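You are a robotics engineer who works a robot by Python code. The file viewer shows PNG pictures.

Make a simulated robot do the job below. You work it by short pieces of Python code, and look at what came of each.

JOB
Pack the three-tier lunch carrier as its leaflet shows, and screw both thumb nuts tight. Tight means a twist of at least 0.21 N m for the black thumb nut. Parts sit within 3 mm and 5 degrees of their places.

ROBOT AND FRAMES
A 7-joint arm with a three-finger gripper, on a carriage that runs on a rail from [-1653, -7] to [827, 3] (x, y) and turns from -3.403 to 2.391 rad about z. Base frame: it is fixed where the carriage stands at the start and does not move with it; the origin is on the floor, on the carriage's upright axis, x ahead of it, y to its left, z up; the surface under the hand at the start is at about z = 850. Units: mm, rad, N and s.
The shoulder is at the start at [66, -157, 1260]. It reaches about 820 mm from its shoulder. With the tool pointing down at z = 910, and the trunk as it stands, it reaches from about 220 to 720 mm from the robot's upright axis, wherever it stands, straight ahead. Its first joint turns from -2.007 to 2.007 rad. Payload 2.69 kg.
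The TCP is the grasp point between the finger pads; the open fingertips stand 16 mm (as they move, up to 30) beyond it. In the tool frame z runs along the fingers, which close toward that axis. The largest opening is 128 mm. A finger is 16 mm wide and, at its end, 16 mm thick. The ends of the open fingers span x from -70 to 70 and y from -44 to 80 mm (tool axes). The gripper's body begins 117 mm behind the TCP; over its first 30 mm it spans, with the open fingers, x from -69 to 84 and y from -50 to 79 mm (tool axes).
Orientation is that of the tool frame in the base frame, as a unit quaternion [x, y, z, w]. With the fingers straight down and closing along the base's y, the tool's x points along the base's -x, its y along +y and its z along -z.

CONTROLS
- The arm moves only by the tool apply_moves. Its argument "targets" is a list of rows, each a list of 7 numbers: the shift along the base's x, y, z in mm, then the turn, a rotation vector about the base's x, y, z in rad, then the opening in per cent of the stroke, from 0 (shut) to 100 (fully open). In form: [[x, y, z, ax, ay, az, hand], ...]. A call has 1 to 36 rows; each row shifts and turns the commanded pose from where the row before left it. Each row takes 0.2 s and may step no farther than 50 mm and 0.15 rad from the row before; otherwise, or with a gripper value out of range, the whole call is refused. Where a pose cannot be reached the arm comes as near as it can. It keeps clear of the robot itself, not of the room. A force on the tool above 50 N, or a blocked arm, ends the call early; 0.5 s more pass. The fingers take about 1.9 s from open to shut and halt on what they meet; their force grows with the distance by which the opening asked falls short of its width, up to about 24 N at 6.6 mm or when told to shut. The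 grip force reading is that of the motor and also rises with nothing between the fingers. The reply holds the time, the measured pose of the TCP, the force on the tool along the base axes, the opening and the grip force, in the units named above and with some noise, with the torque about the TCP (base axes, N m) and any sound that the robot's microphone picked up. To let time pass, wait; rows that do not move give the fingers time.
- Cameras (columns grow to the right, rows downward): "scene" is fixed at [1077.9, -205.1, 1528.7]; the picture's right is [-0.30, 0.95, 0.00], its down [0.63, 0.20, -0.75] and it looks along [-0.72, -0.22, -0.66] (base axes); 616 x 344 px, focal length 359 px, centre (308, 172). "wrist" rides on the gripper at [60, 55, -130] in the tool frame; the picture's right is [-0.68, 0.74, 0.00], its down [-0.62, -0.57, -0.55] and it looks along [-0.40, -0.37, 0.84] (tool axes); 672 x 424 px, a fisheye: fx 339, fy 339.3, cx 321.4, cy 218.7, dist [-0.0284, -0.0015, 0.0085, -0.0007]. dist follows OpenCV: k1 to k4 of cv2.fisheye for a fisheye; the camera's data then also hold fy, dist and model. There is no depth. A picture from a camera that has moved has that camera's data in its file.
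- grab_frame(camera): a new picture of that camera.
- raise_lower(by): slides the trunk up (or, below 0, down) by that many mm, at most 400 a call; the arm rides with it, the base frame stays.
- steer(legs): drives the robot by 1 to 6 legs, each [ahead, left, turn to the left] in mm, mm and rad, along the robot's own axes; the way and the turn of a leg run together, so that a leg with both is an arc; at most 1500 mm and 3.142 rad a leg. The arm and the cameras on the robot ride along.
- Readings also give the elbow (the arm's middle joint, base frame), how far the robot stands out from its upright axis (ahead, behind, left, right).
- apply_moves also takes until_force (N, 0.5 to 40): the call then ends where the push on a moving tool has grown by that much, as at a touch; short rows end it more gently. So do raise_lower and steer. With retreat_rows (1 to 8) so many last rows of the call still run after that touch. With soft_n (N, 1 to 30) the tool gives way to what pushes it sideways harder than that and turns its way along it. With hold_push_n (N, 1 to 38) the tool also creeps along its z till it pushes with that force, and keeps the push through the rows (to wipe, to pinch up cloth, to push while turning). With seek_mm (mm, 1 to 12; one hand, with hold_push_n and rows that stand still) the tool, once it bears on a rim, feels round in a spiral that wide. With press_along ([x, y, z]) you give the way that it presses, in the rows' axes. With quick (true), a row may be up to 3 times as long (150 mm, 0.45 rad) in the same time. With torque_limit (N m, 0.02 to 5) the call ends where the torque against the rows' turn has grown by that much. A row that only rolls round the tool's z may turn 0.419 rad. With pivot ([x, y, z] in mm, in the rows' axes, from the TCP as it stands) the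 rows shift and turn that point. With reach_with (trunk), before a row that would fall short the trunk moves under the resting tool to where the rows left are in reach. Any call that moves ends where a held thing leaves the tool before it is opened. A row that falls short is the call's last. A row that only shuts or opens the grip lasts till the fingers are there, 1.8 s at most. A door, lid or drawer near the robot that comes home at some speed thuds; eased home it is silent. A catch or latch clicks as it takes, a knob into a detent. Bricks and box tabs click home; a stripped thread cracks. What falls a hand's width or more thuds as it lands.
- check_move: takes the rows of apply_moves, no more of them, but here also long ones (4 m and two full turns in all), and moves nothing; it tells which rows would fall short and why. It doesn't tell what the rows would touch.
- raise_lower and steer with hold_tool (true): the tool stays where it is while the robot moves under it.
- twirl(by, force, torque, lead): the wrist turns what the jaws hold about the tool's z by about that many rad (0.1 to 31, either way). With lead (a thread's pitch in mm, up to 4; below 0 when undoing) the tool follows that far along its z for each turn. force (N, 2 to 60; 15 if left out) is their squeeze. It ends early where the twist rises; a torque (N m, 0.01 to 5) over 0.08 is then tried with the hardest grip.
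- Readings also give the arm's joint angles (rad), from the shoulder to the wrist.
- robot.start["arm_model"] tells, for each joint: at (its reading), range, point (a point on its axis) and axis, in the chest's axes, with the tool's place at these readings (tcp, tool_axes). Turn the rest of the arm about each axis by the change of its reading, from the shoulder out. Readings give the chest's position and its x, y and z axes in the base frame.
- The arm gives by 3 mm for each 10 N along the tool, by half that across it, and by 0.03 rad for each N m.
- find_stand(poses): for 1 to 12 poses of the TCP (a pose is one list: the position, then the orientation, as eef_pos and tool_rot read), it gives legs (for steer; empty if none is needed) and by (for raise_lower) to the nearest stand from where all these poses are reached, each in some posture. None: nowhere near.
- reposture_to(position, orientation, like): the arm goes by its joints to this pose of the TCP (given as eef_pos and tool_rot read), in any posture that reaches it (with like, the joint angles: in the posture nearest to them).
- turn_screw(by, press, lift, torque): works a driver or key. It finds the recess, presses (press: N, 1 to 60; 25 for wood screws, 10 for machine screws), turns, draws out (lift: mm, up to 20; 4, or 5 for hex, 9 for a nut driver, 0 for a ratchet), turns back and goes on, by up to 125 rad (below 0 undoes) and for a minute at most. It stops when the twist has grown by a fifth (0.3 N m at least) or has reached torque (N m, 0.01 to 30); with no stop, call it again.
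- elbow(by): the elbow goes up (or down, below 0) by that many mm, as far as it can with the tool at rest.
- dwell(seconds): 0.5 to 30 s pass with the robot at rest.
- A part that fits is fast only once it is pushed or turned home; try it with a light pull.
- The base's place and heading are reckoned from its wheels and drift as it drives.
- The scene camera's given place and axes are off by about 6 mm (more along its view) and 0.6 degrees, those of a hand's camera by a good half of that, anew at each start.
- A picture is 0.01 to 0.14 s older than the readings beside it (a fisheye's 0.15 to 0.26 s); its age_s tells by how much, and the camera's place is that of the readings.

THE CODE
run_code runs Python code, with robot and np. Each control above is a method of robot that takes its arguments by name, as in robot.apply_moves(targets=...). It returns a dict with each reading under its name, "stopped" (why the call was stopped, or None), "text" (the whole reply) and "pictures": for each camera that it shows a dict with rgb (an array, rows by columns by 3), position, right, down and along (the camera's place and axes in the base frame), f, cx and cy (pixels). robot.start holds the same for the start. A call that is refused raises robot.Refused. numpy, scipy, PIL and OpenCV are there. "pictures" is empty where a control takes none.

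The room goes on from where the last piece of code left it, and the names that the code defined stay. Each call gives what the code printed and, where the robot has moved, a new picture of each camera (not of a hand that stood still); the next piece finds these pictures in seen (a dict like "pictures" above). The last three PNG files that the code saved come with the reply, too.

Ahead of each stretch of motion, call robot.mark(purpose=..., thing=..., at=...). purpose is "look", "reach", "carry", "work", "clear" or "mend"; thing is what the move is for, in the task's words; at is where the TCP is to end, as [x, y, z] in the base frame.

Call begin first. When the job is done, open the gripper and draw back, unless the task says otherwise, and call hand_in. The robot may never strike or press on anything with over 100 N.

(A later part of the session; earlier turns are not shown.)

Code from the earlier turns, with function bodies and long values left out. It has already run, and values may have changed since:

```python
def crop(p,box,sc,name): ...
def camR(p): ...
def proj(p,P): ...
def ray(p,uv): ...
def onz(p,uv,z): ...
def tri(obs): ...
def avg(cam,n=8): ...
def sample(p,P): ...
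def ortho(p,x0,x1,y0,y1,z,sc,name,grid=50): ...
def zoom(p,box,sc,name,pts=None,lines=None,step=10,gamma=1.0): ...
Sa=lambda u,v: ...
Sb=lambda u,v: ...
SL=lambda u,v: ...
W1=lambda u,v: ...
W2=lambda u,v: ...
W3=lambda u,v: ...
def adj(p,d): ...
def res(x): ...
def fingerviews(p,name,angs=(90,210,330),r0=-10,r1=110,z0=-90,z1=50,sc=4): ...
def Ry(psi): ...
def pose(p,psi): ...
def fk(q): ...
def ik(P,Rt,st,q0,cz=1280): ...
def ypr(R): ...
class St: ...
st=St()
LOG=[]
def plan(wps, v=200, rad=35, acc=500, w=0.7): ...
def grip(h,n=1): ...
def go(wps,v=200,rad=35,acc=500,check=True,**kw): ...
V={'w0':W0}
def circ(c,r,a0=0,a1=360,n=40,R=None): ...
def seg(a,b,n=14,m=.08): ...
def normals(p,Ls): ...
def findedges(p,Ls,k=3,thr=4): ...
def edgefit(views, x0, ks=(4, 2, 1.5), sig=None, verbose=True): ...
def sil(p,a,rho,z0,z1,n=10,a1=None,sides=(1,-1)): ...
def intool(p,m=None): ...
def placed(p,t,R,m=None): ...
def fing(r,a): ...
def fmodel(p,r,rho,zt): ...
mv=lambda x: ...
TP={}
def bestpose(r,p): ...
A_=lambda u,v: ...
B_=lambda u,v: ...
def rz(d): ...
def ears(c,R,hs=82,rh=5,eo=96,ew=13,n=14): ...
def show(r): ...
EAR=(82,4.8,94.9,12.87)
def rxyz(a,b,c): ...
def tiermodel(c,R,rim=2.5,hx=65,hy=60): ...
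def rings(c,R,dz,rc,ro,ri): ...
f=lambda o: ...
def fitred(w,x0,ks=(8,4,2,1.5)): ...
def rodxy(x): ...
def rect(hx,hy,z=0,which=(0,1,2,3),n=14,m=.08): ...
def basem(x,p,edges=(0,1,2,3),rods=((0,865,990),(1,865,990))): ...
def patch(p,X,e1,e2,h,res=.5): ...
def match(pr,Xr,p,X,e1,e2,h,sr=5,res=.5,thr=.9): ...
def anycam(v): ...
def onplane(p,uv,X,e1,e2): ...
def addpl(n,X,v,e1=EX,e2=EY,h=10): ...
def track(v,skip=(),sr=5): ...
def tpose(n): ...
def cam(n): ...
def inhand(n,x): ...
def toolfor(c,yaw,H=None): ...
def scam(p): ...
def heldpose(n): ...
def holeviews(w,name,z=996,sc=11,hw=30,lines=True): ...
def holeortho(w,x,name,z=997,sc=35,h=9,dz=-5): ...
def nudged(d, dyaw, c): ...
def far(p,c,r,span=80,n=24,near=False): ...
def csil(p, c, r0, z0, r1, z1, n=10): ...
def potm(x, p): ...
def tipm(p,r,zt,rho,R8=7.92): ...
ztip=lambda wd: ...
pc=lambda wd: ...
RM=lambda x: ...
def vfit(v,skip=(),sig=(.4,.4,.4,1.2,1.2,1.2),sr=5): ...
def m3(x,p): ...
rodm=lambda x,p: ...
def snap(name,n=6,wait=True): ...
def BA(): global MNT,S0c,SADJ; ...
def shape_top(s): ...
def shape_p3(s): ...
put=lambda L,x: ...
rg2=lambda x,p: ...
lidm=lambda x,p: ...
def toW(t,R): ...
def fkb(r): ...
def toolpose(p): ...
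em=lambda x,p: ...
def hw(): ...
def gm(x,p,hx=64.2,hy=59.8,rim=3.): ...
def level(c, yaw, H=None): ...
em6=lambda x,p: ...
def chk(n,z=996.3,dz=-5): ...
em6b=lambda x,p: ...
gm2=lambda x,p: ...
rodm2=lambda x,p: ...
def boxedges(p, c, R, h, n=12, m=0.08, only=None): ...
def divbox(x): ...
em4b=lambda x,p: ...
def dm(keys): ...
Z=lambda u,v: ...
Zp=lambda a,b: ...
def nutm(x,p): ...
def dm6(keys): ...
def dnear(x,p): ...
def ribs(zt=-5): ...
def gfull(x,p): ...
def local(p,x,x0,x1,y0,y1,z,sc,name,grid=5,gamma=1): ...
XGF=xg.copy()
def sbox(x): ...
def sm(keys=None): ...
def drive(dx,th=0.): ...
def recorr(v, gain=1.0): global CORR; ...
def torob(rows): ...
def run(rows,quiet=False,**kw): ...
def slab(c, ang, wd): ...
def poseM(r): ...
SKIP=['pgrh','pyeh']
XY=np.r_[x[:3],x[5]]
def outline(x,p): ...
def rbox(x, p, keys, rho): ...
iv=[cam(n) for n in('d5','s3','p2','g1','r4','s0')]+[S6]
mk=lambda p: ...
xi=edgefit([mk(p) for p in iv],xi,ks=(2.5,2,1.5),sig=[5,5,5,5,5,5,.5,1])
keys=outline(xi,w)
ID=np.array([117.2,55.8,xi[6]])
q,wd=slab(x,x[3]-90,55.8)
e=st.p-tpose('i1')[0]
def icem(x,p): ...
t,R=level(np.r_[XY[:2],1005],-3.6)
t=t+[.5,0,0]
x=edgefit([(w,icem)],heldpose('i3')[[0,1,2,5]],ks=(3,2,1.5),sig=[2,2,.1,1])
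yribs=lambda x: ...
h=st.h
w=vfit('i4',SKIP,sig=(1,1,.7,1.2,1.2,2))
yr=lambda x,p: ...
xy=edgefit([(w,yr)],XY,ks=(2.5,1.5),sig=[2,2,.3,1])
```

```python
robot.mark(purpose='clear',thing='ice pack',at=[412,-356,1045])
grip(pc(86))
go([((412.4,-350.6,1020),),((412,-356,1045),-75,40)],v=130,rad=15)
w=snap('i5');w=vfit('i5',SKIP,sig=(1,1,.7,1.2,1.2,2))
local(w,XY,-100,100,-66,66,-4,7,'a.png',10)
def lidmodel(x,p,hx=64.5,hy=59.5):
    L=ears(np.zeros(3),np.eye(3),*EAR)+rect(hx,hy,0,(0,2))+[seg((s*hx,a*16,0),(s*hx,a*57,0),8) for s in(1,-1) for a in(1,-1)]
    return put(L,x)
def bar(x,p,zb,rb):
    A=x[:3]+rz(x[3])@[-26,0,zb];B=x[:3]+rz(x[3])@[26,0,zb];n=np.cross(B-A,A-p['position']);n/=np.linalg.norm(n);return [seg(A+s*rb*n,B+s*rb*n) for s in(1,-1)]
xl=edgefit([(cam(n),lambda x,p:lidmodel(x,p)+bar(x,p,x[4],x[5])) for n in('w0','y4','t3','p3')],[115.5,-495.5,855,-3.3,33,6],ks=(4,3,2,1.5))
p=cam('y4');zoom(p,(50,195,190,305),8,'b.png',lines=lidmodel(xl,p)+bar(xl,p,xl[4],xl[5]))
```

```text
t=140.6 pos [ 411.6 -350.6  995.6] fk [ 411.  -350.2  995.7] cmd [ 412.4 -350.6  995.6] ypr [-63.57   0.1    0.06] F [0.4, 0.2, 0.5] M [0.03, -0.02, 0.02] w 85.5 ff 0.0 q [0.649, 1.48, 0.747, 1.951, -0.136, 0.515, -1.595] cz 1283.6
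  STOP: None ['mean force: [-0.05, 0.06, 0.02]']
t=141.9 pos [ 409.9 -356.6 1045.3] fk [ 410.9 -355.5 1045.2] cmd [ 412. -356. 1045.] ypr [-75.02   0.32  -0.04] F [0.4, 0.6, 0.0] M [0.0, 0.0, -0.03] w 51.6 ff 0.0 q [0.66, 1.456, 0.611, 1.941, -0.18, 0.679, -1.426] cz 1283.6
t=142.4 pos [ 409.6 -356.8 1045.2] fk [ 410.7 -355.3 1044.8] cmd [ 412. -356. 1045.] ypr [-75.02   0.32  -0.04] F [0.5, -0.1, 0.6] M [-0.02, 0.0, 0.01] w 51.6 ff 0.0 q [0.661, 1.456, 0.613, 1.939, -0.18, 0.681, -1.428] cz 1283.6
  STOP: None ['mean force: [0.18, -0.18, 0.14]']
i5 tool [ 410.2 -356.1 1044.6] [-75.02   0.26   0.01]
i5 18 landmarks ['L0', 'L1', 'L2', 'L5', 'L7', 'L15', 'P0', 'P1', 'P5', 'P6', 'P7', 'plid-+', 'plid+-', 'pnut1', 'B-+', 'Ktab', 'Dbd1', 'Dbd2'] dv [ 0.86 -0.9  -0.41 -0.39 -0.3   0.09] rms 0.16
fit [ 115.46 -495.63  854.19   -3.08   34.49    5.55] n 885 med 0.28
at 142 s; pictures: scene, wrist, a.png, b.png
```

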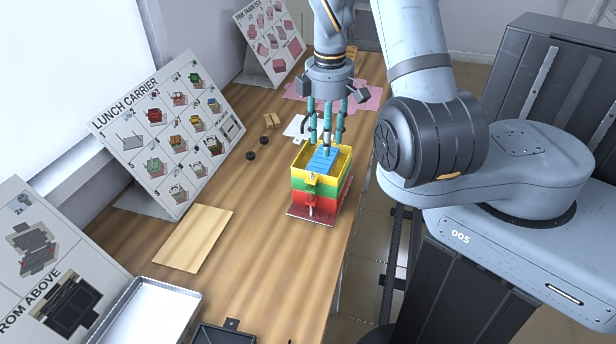

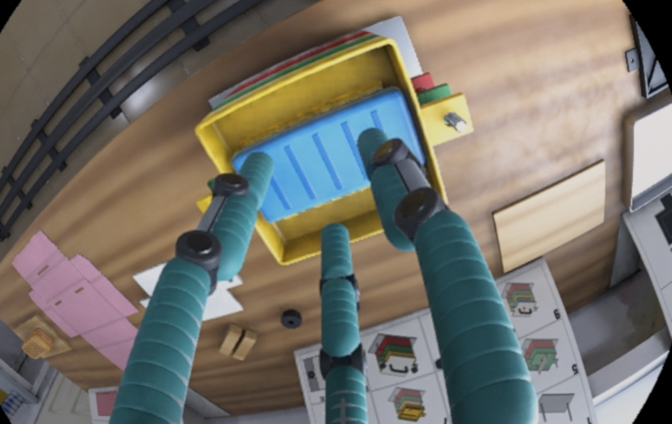

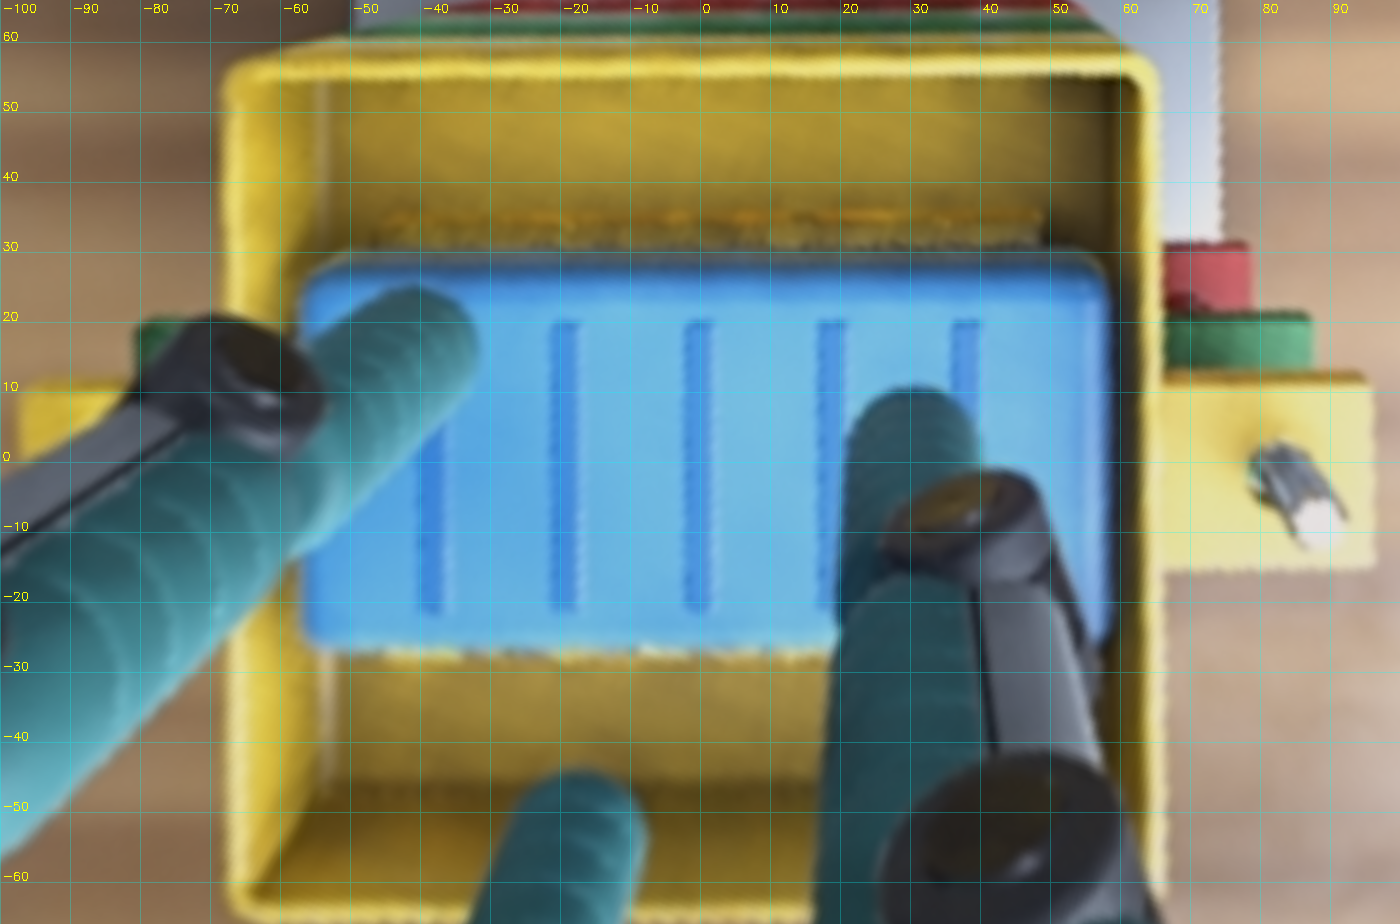

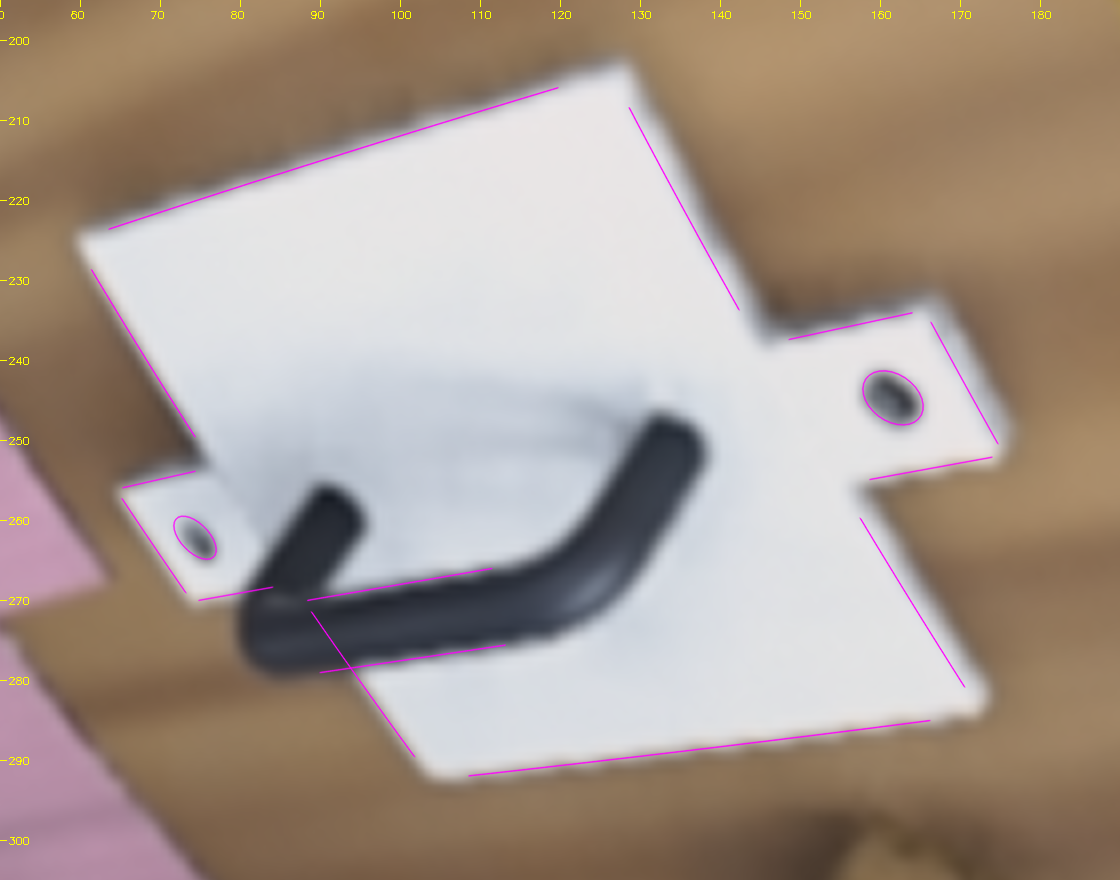

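```python
robot.mark(purpose='reach',thing='lid',at=[115.7,-491,903])
drive(-470,.45)
w=snap('l0');st.p=TP['l0'][0]+[.7,.3,.2];st.R=Ry(ypr(TP['l0'][1])[0])
w=vfit('l0',SKIP,sig=(6,6,.7,1.2,1.2,10),sr=9);recorr('l0',.9)
q,wd=slab(xl,xl[3]-90,11.5);print(q,wd)
go([((q[0],q[1]+12,975),-62,33),((q[0],q[1],940),xl[3]-60)],v=160,rad=35)
w=snap('l1');w=vfit('l1',SKIP,sig=(1,1,.7,1.2,1.2,3))
zoom(w,(130,20,500,300),3.8,'a.png',lines=lidmodel(xl,w)+bar(xl,w,xl[4],xl[5]));print(tpose('l1')[0],ypr(tpose('l1')[1]))
```

```text
t=145.7 pos [ 118.8 -399.3 1044.1] fk [ 119.2 -397.5 1044.5] cmd [ 412. -356. 1045.] ypr [-49.     0.3   -0.11] F [0.3, 0.6, -0.2] M [0.02, 0.0, -0.01] w 51.6 ff 0.1 q [0.661, 1.456, 0.613, 1.939, -0.18, 0.681, -1.428] cz 1283.3
[118.6, -0.7, 0.005]
t=146.2 pos [ 118.4 -399.2 1044.1] fk [ 118.9 -397.5 1044.5] cmd [ 412. -356. 1045.] ypr [-49.     0.3   -0.11] F [0.1, 0.3, -0.1] M [0.01, 0.02, 0.02] w 51.6 ff 0.1 q [0.661, 1.456, 0.613, 1.939, -0.18, 0.681, -1.428] cz 1283.3
  STOP: None ['mean force: [0.31, -0.1, 0.41]']
l0 tool [ 119.  -398.4 1044.3] [-49.01   0.26  -0.1 ]
l0 17 landmarks ['L4', 'L5', 'L6', 'L7', 'L8', 'L15', 'P1', 'P3', 'P5', 'P6', 'P8', 'plid-+', 'plid--', 'plid+-', 'B-+', 'B--', 'Dbd1'] dv [ 0.8  -0.38  0.04  0.58 -0.26 -2.07] rms 0.57
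CORR [ 0.48 -0.27  0.78 -0.08]
[ 115.70622606 -491.05655624] 20.666666666666664
t=147.8 pos [ 115.1 -490.8  939.6] fk [ 115.6 -490.4  938.5] cmd [ 115.7 -491.1  940. ] ypr [-63.01   0.08   0.32] F [0.7, 0.1, 0.0] M [0.04, 0.02, -0.01] w 41.9 ff 0.1 q [0.792, 1.208, 1.044, 1.543, -0.175, 0.648, -1.059] cz 1283.3
t=148.3 pos [ 115.  -490.4  939.7] fk [ 115.1 -490.6  939.3] cmd [ 115.7 -491.1  940. ] ypr [-62.85   0.1    0.06] F [-0.1, 0.1, 0.2] M [0.05, 0.0, -0.02] w 41.9 ff 0.0 q [0.789, 1.213, 1.04, 1.548, -0.171, 0.641, -1.063] cz 1283.3
  STOP: None ['mean force: [0.31, -0.16, -0.01]']
l1 tool [ 115.2 -490.7  939.2] [-62.83   0.14   0.05]
l1 17 landmarks ['L0', 'L1', 'L2', 'L3', 'L4', 'L16', 'P0', 'P1', 'P3', 'P5', 'P6', 'P8', 'plidh+', 'plid-+', 'plid++', 'pnut1', 'pnut2'] dv [-0.2  -0.01 -1.32  0.77  0.2  -0.65] rms 0.24
[ 114.95335269 -490.69393688  937.88692637] [-62.86   0.15   0.1 ]
at 148 s; pictures: scene, wrist, a.png
```

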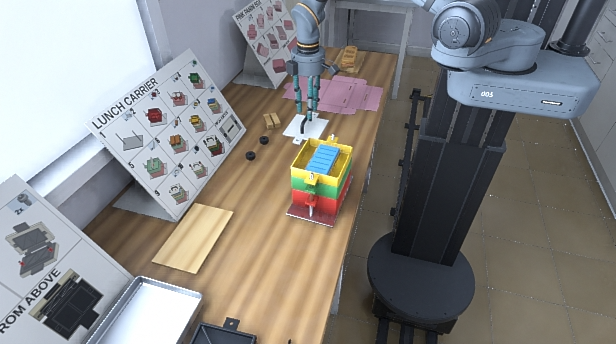

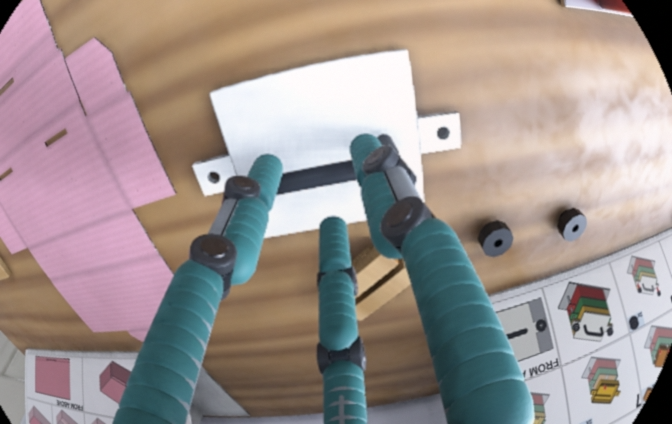

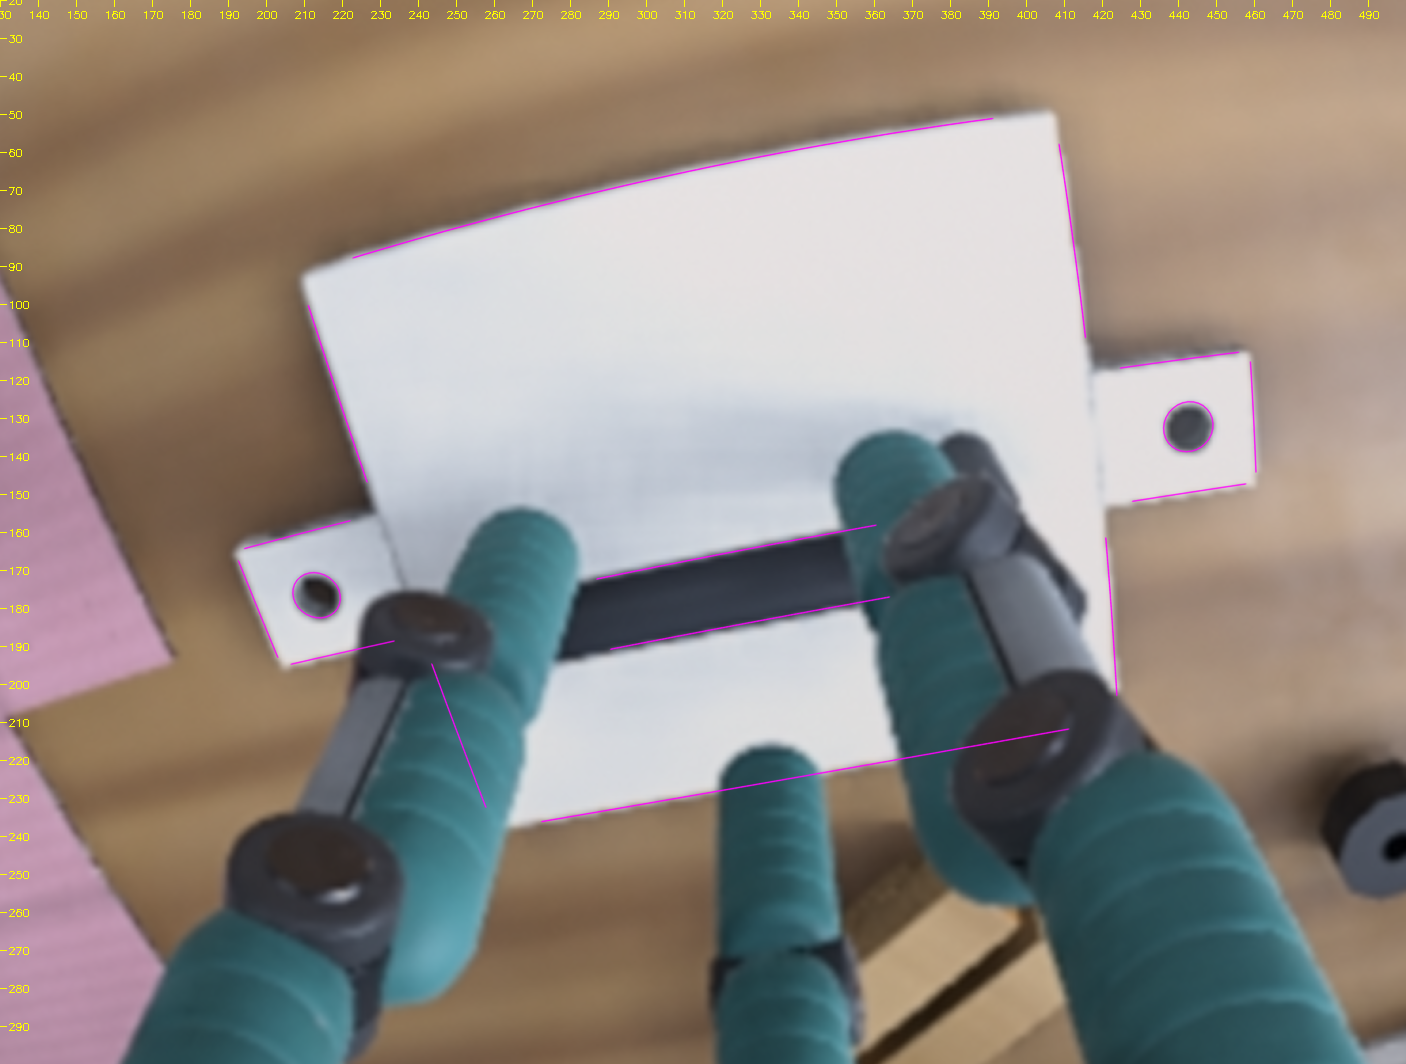

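```python
recorr('l1',.6)
go([((q[0]+.3,q[1]-.2,903),xl[3]-60.1)],v=80)
grip(0)
robot.mark(purpose='carry',thing='lid',at=[412.6,-358.4,1035])
go([((q[0]+.3,q[1]-.2,945),),((200,-458,1030),)],v=150,rad=35,acc=400)
SKIP=['pgrh','pyeh','plid']
w=snap('l2');w=vfit('l2',SKIP,sig=(1,1,.7,1.2,1.2,3));t,R=tpose('l2')
def lid6(x,p,holes=True,hx=64.7,hy=59.7):
    E=ears(np.zeros(3),np.eye(3),82,4.5,95.1,13.1)
    L=[E[1],E[3],E[5],E[7],seg((-58,hy,-4),(58,hy,-4))]+[seg((s*hx,16,0),(s*hx,57,0),8) for s in(1,-1)]+[seg((hx,-16,0),(hx,-57,0),8),seg((45,-hy,0),(62,-hy,0),8)]+([E[0],E[4]] if holes else [])
    return [l@rxyz(*x[3:6]).T+x[:3] for l in L]
x=edgefit([(w,lid6)],np.r_[t+[-.3,-4.5,-48],0,0,-3.1],ks=(5,3,2,1.5));HELD=inhand('l2',x);print(HELD[0],ypr(R))
zoom(w,(130,20,520,300),3.7,'a.png',lines=lid6(x,w))
```

```text
CORR [ 0.37 -0.41 -0.01 -0.1 ]
t=149.4 pos [ 114.8 -491.   903.3] fk [ 113.1 -490.6  902.5] cmd [ 116.  -491.3  903. ] ypr [-62.87   0.2    0.12] F [0.3, -0.2, -1.1] M [-0.01, -0.02, -0.02] w 41.9 ff 0.1 q [0.798, 1.203, 1.141, 1.506, -0.154, 0.574, -1.04] cz 1283.4
t=150.4 pos [ 115.  -490.8  903. ] fk [ 113.8 -491.1  902.6] cmd [ 116.  -491.3  903. ] ypr [-63.13   0.1    0.06] F [-0.6, 0.4, -0.6] M [0.0, 0.01, 0.05] w 19.5 ff 24.1 q [0.796, 1.204, 1.141, 1.506, -0.152, 0.572, -1.035] cz 1283.4
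  STOP: None ['mean force: [-0.02, -0.29, 0.07]']
t=152.4 pos [ 198.2 -458.  1030.1] fk [ 197.4 -456.9 1029.6] cmd [ 200. -458. 1030.] ypr [-63.29   0.19   0.12] F [0.0, -0.1, -0.8] M [0.01, 0.0, 0.01] w 19.5 ff 24.1 q [0.6, 1.26, 0.728, 1.766, -0.201, 0.756, -0.946] cz 1283.4
t=152.9 pos [ 198.1 -458.3 1030.2] fk [ 198.  -457.5 1029.8] cmd [ 200. -458. 1030.] ypr [-63.29   0.1    0.06] F [0.3, 0.3, -0.8] M [0.05, 0.01, -0.01] w 19.5 ff 23.9 q [0.6, 1.258, 0.728, 1.765, -0.201, 0.756, -0.946] cz 1283.4
  STOP: None ['mean force: [0.09, -0.1, -0.59]']
l2 tool [ 198.1 -458.3 1029.8] [-63.24   0.14   0.08]
l2 24 landmarks ['L0', 'L1', 'L2', 'L3', 'L4', 'L5', 'L6', 'L7', 'L8', 'L9', 'L10', 'L12', 'P0', 'P1', 'P2', 'P3', 'P4', 'P5', 'P6', 'P7', 'P8', 'pnut2', 'B--', 'Dbd1'] dv [ 0.4   0.15  0.18 -0.81 -0.24  1.33] rms 0.46
fit [ 198.78 -462.44  981.86   -0.18    0.16   -3.31] n 162 med 0.12
[-4.05909727 -1.57469347 48.1101847 ] [-63.16   0.13   0.03]
at 153 s; pictures: scene, wrist, a.png
```

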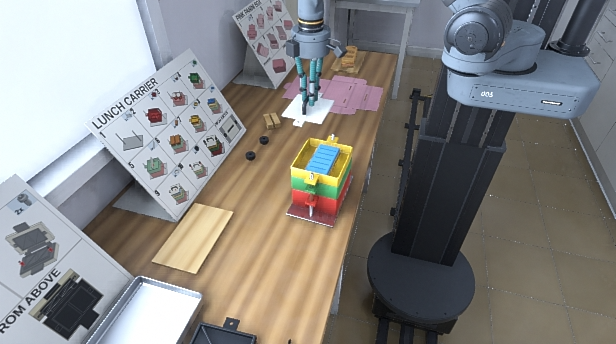

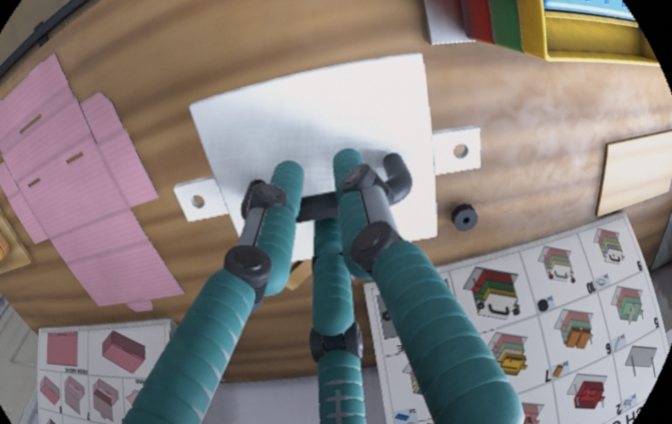

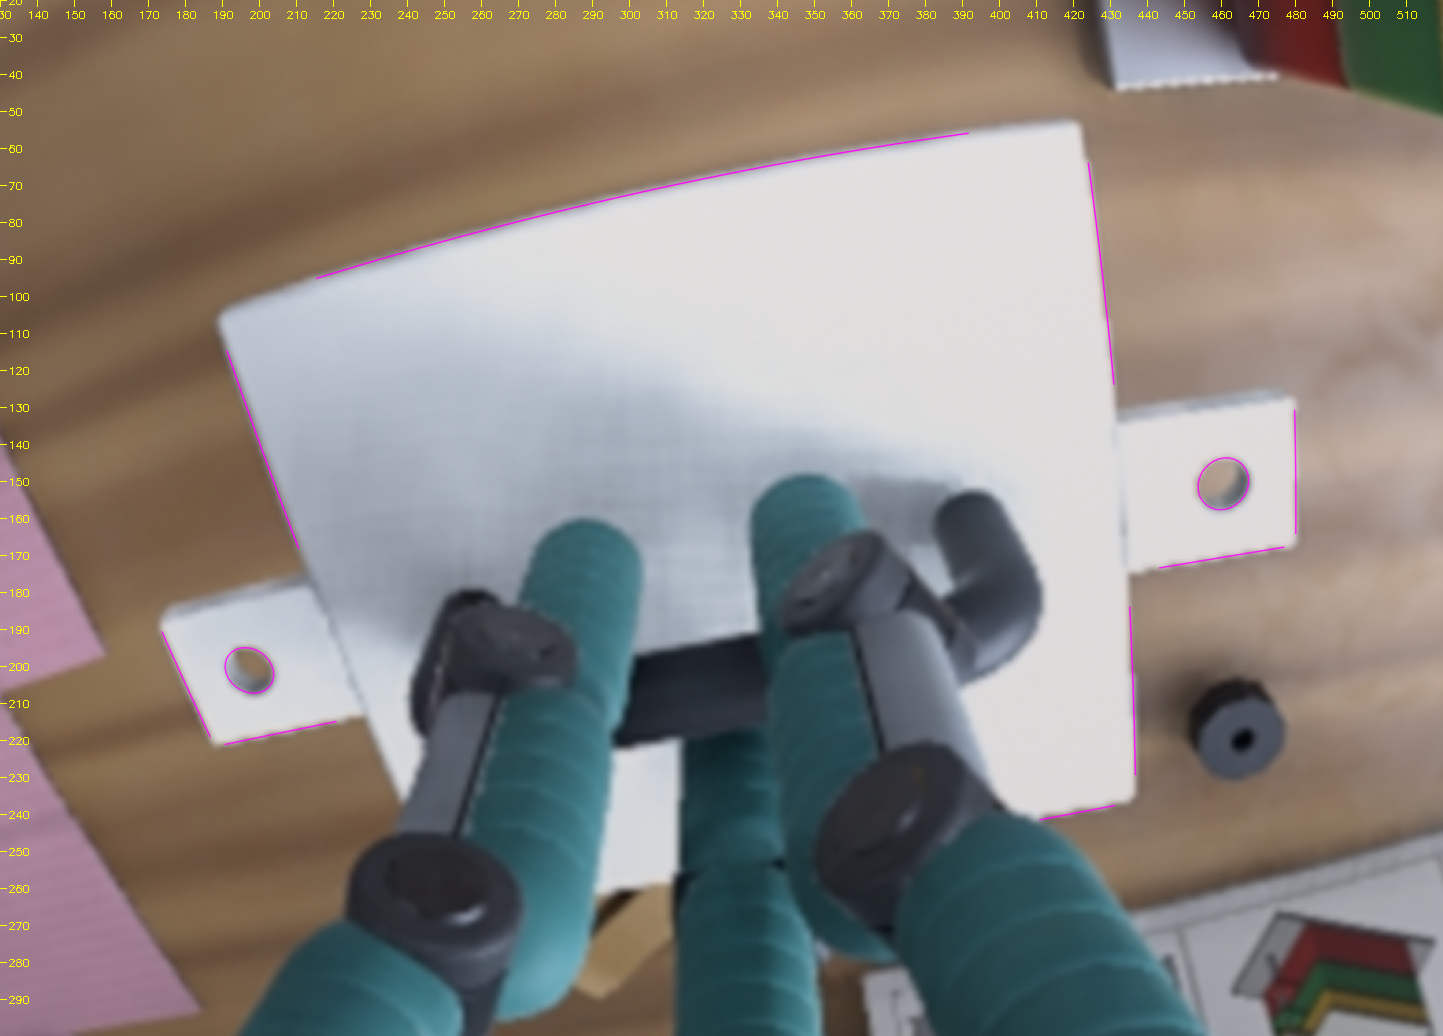

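```python
def lide(x,p,holes=True):
    E=ears(np.zeros(3),np.eye(3),82,4.5,95.1,13.1)
    L=[E[1],E[3],E[5],E[7],E[2]-[0,0,5],E[6]-[0,0,5]]+([E[0],E[4]] if holes else [])
    return [l@rxyz(*x[3:6]).T+x[:3] for l in L]
x=edgefit([(w,lide)],x,ks=(2,1.5),sig=[2,2,2,.2,1,1]);HELD=inhand('l2',x)
BC=np.array([412.35,-362.8]);BY=-3.38
t,R=level(np.r_[BC,1003.8],BY);e=st.p-tpose('l2')[0];t=t+[e[0]*.8,e[1],0];print(t,ypr(R),e)
go([((235,-440,1067),),((t[0],t[1],1067),R),(t,R)],v=150,rad=20,acc=400)
def chkl(n,holes=True):
    w=snap(n);w=vfit(n,SKIP,sig=(1,1,.7,1.2,1.2,2));x=edgefit([(w,lambda x,p:lide(x,p,holes))],heldpose(n),ks=(2,1.5),sig=[.5,.5,.3,.1,.3,.3]);holeortho(w,x,'a.png',z=996.3)
    print('to go',np.round(BC-x[:2],2),round(BY-x[5],2),np.round(heldpose(n),2));return w,x
w,x=chkl('l3')
```

```text
fit [ 198.52 -462.34  981.99   -0.35   -0.18   -3.16] n 150 med 0.11
[ 413.43778701 -358.42628954 1051.78754652] [-63.38   0.    -0.  ] [1.53951575 0.13176028 0.0241323 ]
t=155.5 pos [ 412.8 -359.2 1052.2] fk [ 411.1 -358.4 1051.9] cmd [ 413.4 -358.4 1051.8] ypr [-63.29   0.1    0.06] F [0.6, -0.5, -0.9] M [0.04, 0.02, 0.01] w 19.5 ff 24.1 q [0.152, 1.189, 0.574, 1.974, -0.182, 0.691, -0.41] cz 1283.4
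t=156.0 pos [ 412.8 -358.9 1052.3] fk [ 411.2 -358.3 1051.9] cmd [ 413.4 -358.4 1051.8] ypr [-63.29   0.    -0.  ] F [0.0, -0.9, -0.8] M [0.03, 0.0, 0.03] w 19.5 ff 23.5 q [0.152, 1.189, 0.574, 1.974, -0.183, 0.691, -0.41] cz 1283.4
  STOP: None ['mean force: [0.19, 0.08, -1.46]']
l3 tool [ 412.3 -358.7 1052.2] [-63.26   0.09   0.03]
l3 18 landmarks ['L3', 'L6', 'L15', 'L16', 'P0', 'P1', 'P2', 'P3', 'P4', 'P5', 'P6', 'P7', 'pnut2', 'B-+', 'B++', 'Ktab', 'Dbd1', 'Dbd2'] dv [ 0.02  0.42 -0.08 -0.22  1.01  2.14] rms 0.2
fit [ 412.37 -362.5  1004.17   -0.39   -0.14   -3.14] n 150 med 0.11
[ 330.5  -358.04  998.96]
[ 494.25 -367.03  999.37]
to go [-0.02 -0.3 ] -0.24 [ 412.4  -362.51 1004.11   -0.37   -0.16   -3.14]
at 156 s; pictures: scene, wrist, a.png
```

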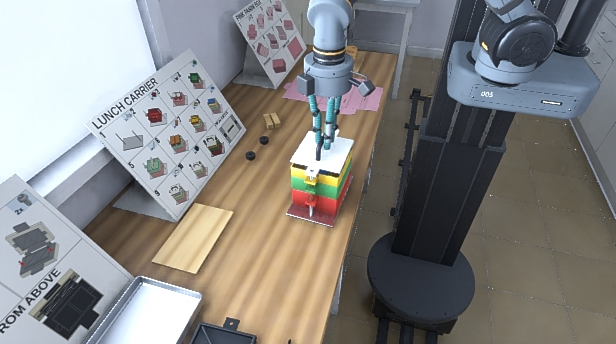

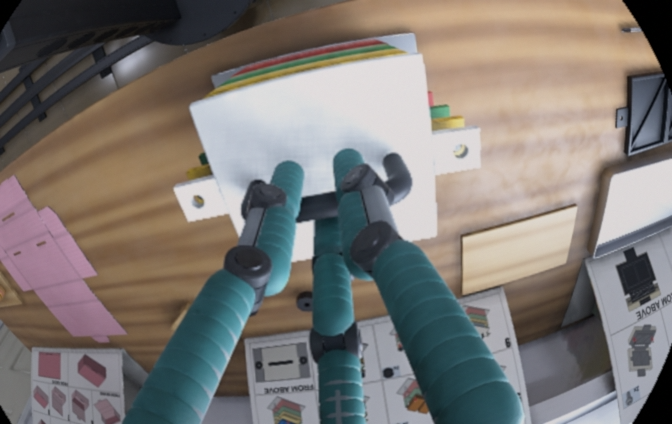

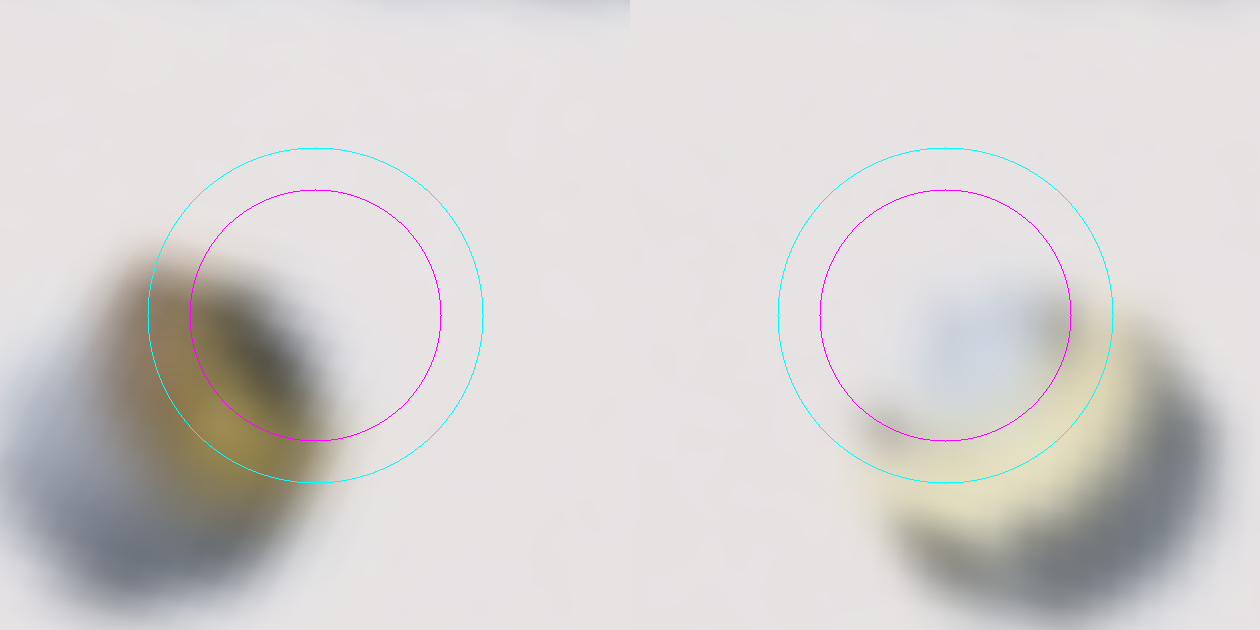

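```python
print(st.p, ypr(st.R), st.h, x)
print(st.r.keys())
```

```text
[ 413.43778701 -358.42628954 1051.78754652] [-63.38   0.    -0.  ] 0.0 [ 412.36689174 -362.50179365 1004.16708694   -0.38576628   -0.14170032   -3.14202239]
dict_keys(['stopped', 'text', 'time_s', 'eef_pos', 'tool_rot', 'contact_force', 'mean force', 'moment', 'gripper_width', 'finger_force', 'joint angles', 'elbow', 'trunk travel left (down, up)', 'robot x, y, heading', 'stands out', 'chest position', 'chest axes', 'pictures'])
at 156 s; pictures: none, as the robot has not moved
```

```python
robot.mark(purpose='carry',thing='lid',at=[413.4,-358.3,1035.5])
t,R=nudged((0,0.1,-1),-0.2,x[:3])
rows=plan([(t,R)],v=30)+[[0,0,-2.5,0,0,0,0.]]*7
r=run(rows,until_force=4)
w,x=chkl('l4',holes=False)
print(x)
```

```text
t=158.3 pos [ 413.8 -357.8 1036.1] fk [ 411.9 -357.7 1036.2] cmd [ 413.5 -358.3 1036.1] ypr [-63.7    0.26   0.02] F [0.8, 0.3, 0.0] M [-0.07, -0.05, -0.03] w 19.5 ff 24.0 q [0.143, 1.197, 0.618, 1.977, -0.168, 0.637, -0.387] cz 1283.4
  STOP: stopped in row 8: the force on the tool changed by as much as was asked; the commanded pose now lies on the row's line, as far along as the tool got ["stopped in row 8: the force on the tool changed by as much as was asked; the commanded pose now lies on the row's line, as far along as the tool got"]
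t=158.8 pos [ 413.8 -357.8 1036.1] fk [ 412.  -357.7 1036.2] cmd [ 413.5 -358.3 1036.1] ypr [-63.7    0.26   0.02] F [1.2, 0.4, -0.4] M [-0.01, -0.01, 0.02] w 19.5 ff 24.0 q [0.143, 1.197, 0.618, 1.977, -0.168, 0.637, -0.387] cz 1283.4
  STOP: None ['mean force: [0.22, -0.05, 0.12]']
l4 tool [ 413.1 -358.  1036.1] [-63.68   0.18   0.04]
l4 16 landmarks ['L3', 'L15', 'L16', 'P0', 'P1', 'P2', 'P3', 'P4', 'P5', 'P6', 'pnut2', 'B-+', 'B++', 'Ktab', 'Dbd1', 'Dbd2'] dv [-0.41 -0.44  0.26 -0.46 -0.36  0.48] rms 0.12
fit [ 412.73 -362.66  988.34   -0.41   -0.04   -3.72] n 90 med 0.1
[ 330.9  -357.37  983.29]
[ 494.55 -368.02  983.4 ]
to go [-0.38 -0.14] 0.34 [ 412.7  -362.68  988.33   -0.37   -0.14   -3.65]
[ 412.72555106 -362.65857348  988.34310614   -0.40801585   -0.03759649   -3.72420191]
at 159 s; pictures: scene, wrist, a.png
```

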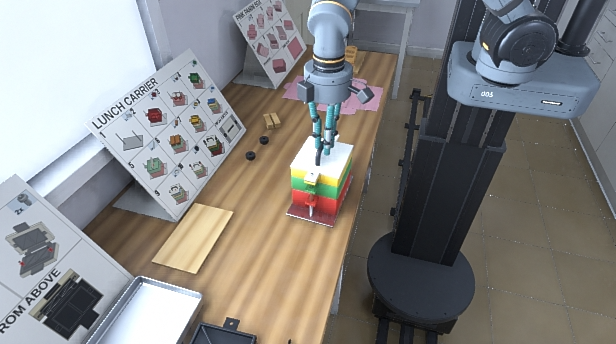

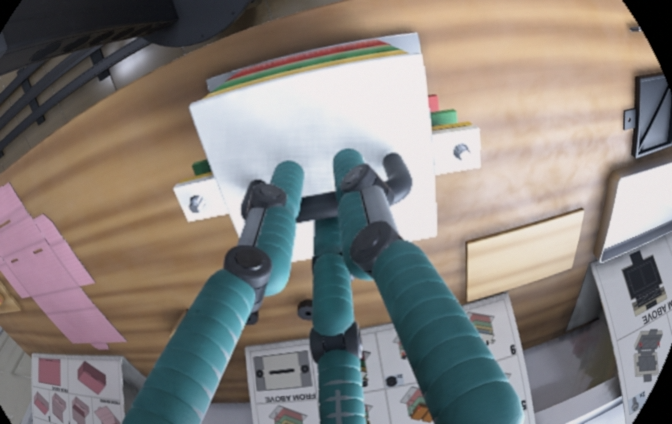

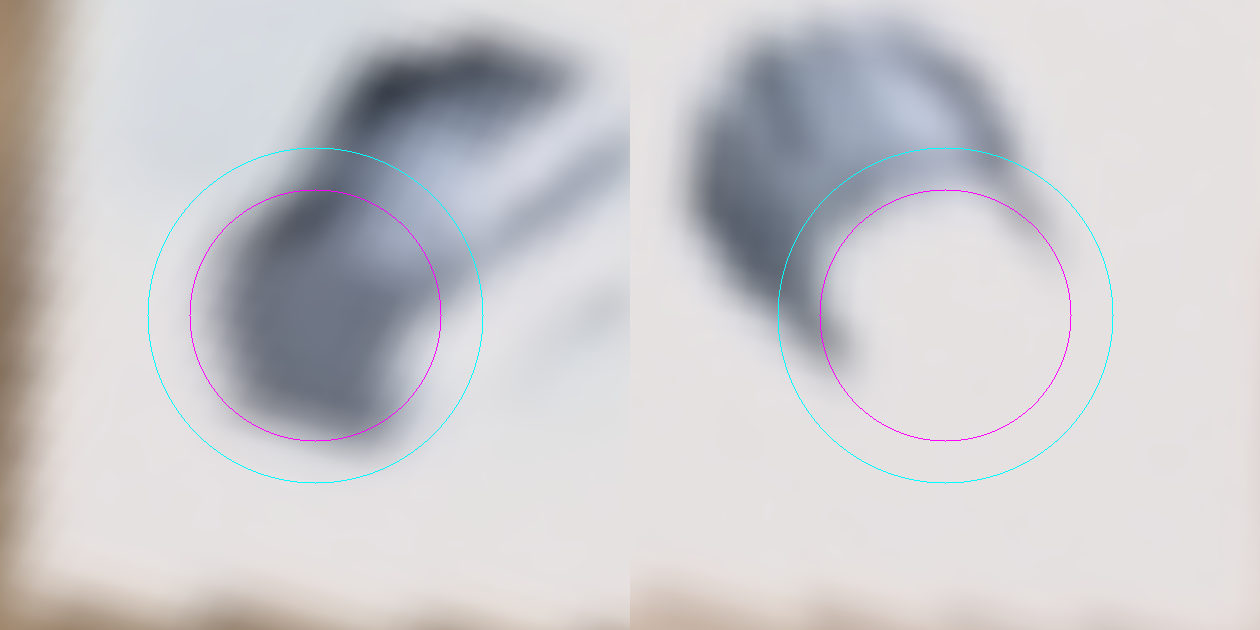

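```python
s=scam(avg('scene',8))
zoom(s,(280,130,360,225),10,'a.png')
zoom(w,(410,80,510,200),8,'b.png')
zoom(w,(160,140,260,240),8,'c.png')
for q in LOG[-4:]: print(q[2]['contact_force'],q[2].get('mean force'))
```

```text
[-0.6, 0.4, -0.6] [-0.02, -0.29, 0.07]
[0.0, -0.1, -0.8] None
[0.6, -0.5, -0.9] None
[0.8, 0.3, 0.0] None
at 159 s; pictures: a.png, b.png, c.png
```

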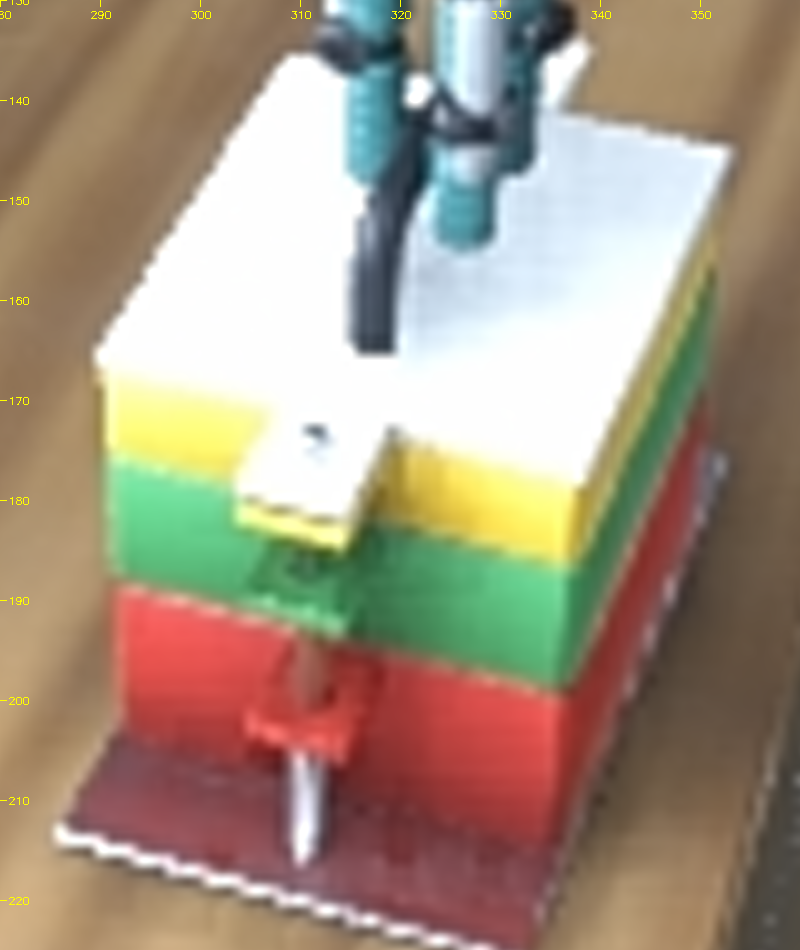

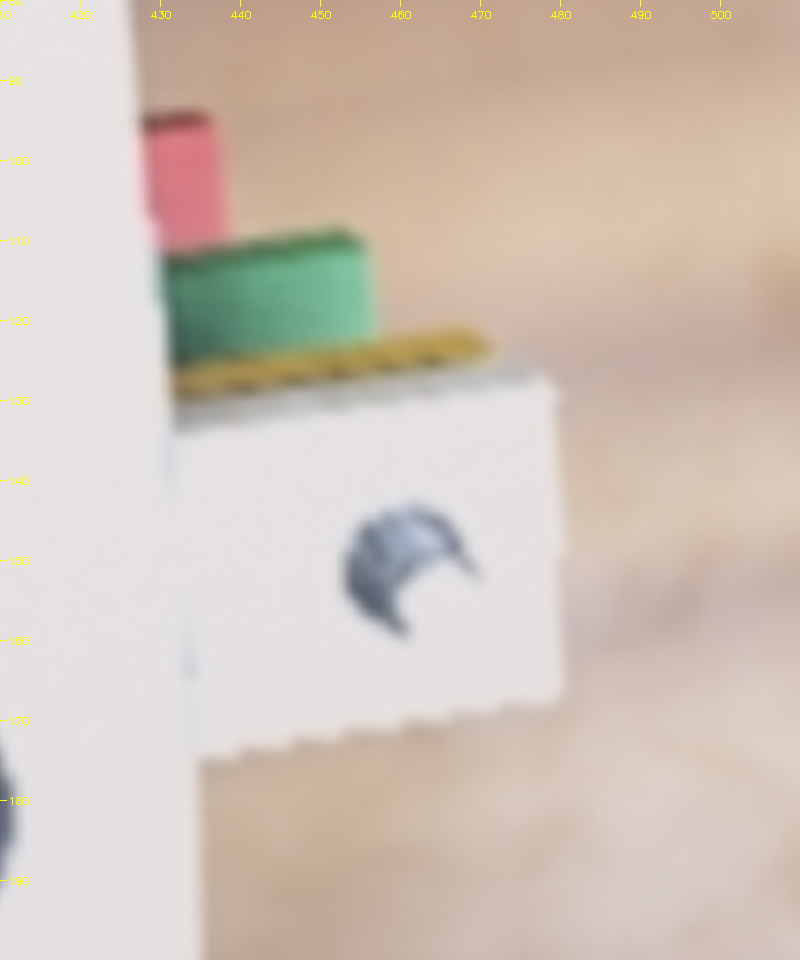

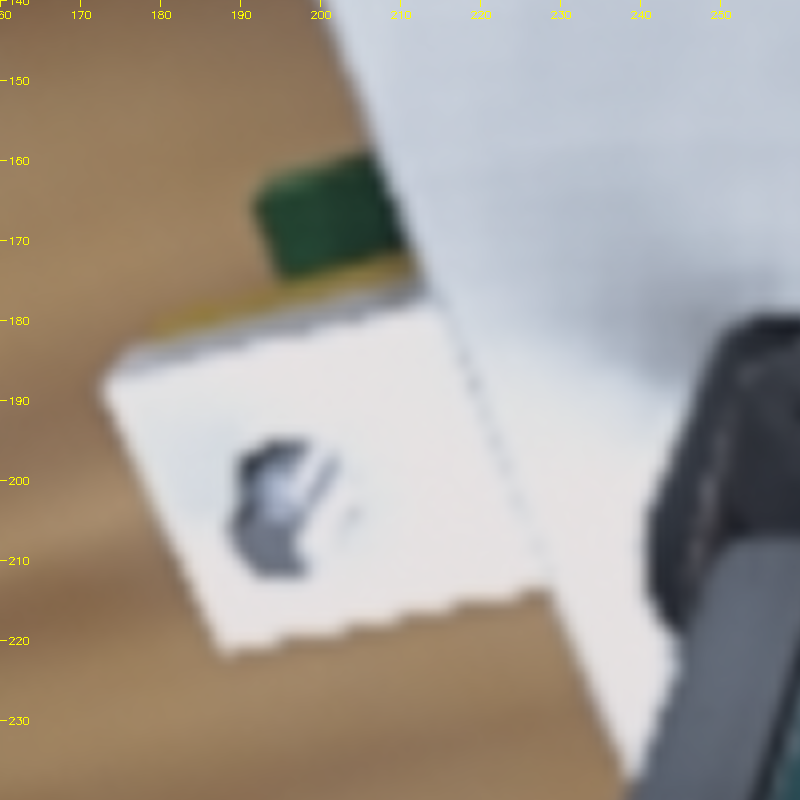

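```python
print(st.r['text'])
print(list(V.keys()))
print([ (j.get('range')) for j in robot.start['arm_model']['joints']] if 'joints' in robot.start['arm_model'] else robot.start['arm_model'])
zoom(w,(340,130,440,230),8,'a.png')
for n in V:
    try:
        c=cam(n)
        out=[]
        for N in [(235.3,-599.2,867),(321,-608.2,867)]:
            u=proj(c,np.array([N]))[0]; out.append((np.round(u).astype(int).tolist(),int(np.linalg.norm(np.array(c['position'])-N))))
        print(n,out)
    except Exception as e: print(n,e)
```

```text
time_s: 158.8
eef_pos: [413.3, -357.5, 1036.1]
tool_rot: [0.527, 0.85, -0.001, -0.002]
contact_force: [1.2, 0.4, -0.4]
mean force: [0.22, -0.05, 0.12]
moment: [-0.01, -0.01, 0.02]
gripper_width: 19.5
finger_force: 24.0
joint angles: [0.143, 1.197, 0.618, 1.977, -0.168, 0.637, -0.387]
elbow: [376.3, -209.3, 1497.8]
trunk travel left (down, up): [-900.0, 90.0]
robot x, y, heading: [118.5, -0.7, 0.005]
stands out: [920.0, 1980.0, 233.0, 426.0]
chest position: [116.3, 0.4, 1283.4]
chest axes: [[1.0, 0.0035, 0.0], [-0.0035, 1.0, 0.0], [0.0, 0.0, 1.0]]
['w0', 'r1', 'r2', 'r3', 'r4', 'r5', 'r6', 'r7', 'r8', 'r9', 'p1', 'p2', 'p3', 'p4', 'p5', 'q1', 'q2', 'q3', 'q4', 'q5', 'q6', 'g0', 'g1', 'g2', 'g3', 'g4', 'g5', 'g6', 'g7', 'g8', 'd1', 'd2', 'd3', 'd4', 'd5', 's0', 's1', 's2', 's3', 's4', 's5', 't1', 't2', 't3', 't4', 't5', 'y1', 'y2', 'y3', 'y4', 'y5', 'i1', 'i2', 'i3', 'i4', 'i5', 'l0', 'l1', 'l2', 'l3', 'l4']
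{'at': [1.53153, -0.1014, 0.0939, 2.15182, -0.28135, 1.04772, -1.7113], 'range': [[-1.95477, 1.95477], [-2.35619, 2.35619], [-0.31416, 2.70526], [0.03491, 2.56563], [-2.86234, 2.86234], [-2.86234, 2.86234], [-3.00197, 3.00197]], 'point': [[60.0, 0.0, -100.0], [66.2, -156.9, -20.0], [66.2, -156.9, 0.0], [74.9, -218.2, 282.7], [86.1, -297.5, 263.5], [103.5, -420.1, 164.4], [103.5, -420.1, 94.4]], 'axis': [[0.0, 0.0, -1.0], [0.0, 0.0, -1.0], [0.9901, 0.1403, 0.0], [0.9901, 0.1403, 0.0], [0.1096, -0.7731, -0.6248], [0.8574, -0.1212, -0.5002], [0.0, 0.0001, -1.0]], 'slides': [False, False, False, False, False, False, False], 'tcp': [103.5, -420.0, -115.6], 'tool_axes': [[-1.0, -0.0001, 0.0], [-0.0001, 1.0, 0.0001], [0.0, 0.0001, -1.0]]}
w0 [([293, 229], 521), ([326, 263], 562)]
r1 [([461, 305], 374), ([527, 293], 410)]
r2 [([475, 350], 340), ([546, 333], 379)]
r3 [([474, 350], 340), ([546, 333], 379)]
r4 [([465, 325], 358), ([534, 311], 395)]
r5 [([398, 257], 422), ([463, 249], 443)]
r6 [([223, 302], 424), ([291, 296], 397)]
r7 [([222, 305], 420), ([290, 299], 393)]
r8 [([221, 312], 413), ([290, 307], 386)]
r9 [([206, 368], 368), ([285, 366], 338)]
p1 [([356, 277], 289), ([444, 224], 271)]
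p2 [([362, 308], 261), ([461, 250], 241)]
p3 [([378, 366], 417), ([442, 336], 390)]
p4 [([380, 381], 408), ([446, 351], 380)]
p5 [([381, 388], 402), ([448, 358], 374)]
q1 [([61, 231], 313), ([145, 263], 278)]
q2 [([61, 229], 313), ([145, 262], 278)]
q3 [([95, 308], 418), ([160, 333], 394)]
q4 [([92, 310], 416), ([158, 337], 392)]
q5 [([92, 311], 416), ([158, 337], 392)]
q6 [([129, 252], 474), ([187, 272], 453)]
g0 [([94, 232], 488), ([142, 228], 434)]
g1 [([10, 281], 504), ([45, 282], 433)]
g2 [([62, 252], 537), ([101, 249], 476)]
g3 [([206, 304], 434), ([271, 300], 403)]
g4 [([207, 306], 435), ([271, 302], 403)]
g5 [([202, 314], 425), ([268, 311], 393)]
g6 [([201, 316], 423), ([267, 313], 391)]
g7 [([196, 336], 404), ([266, 334], 370)]
g8 [([195, 337], 404), ([265, 336], 370)]
d1 [([453, 31], 212), ([555, -10], 253)]
d2 [([456, 29], 204), ([560, -12], 246)]
d3 [([134, 277], 441), ([196, 299], 425)]
d4 [([123, 304], 419), ([189, 327], 401)]
d5 [([136, 215], 371), ([212, 230], 344)]
s0 [([-2, 201], 544), ([35, 211], 482)]
s1 [([-76, 128], 497), ([-47, 124], 420)]
s2 [([-95, 138], 487), ([-68, 135], 408)]
s3 [([109, 269], 457), ([168, 291], 433)]
s4 [([100, 280], 444), ([161, 303], 419)]
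s5 [([100, 280], 444), ([161, 303], 419)]
t1 [([91, 326], 445), ([122, 307], 372)]
t2 [([83, 345], 436), ([112, 328], 360)]
t3 [([383, 327], 441), ([442, 295], 418)]
t4 [([384, 342], 428), ([446, 310], 404)]
t5 [([384, 342], 428), ([446, 310], 404)]
y1 [([76, 361], 545), ([117, 368], 486)]
y2 [([98, 316], 575), ([139, 319], 520)]
y3 [([226, 296], 428), ([293, 291], 402)]
y4 [([225, 308], 417), ([294, 302], 391)]
y5 [([224, 313], 412), ([294, 307], 385)]
i1 [([51, 160], 276), ([144, 179], 229)]
i2 [([24, 182], 255), ([121, 205], 204)]
i3 [([248, 329], 474), ([309, 325], 452)]
i4 [([244, 346], 459), ([308, 342], 435)]
i5 [([290, 322], 487), ([348, 308], 462)]
l0 [([419, 271], 430), ([478, 272], 465)]
l1 [([498, 243], 289), ([575, 228], 334)]
l2 [([391, 231], 364), ([466, 220], 383)]
l3 [([247, 310], 489), ([306, 305], 467)]
l4 [([247, 319], 479), ([307, 313], 456)]
at 159 s; pictures: a.png
```

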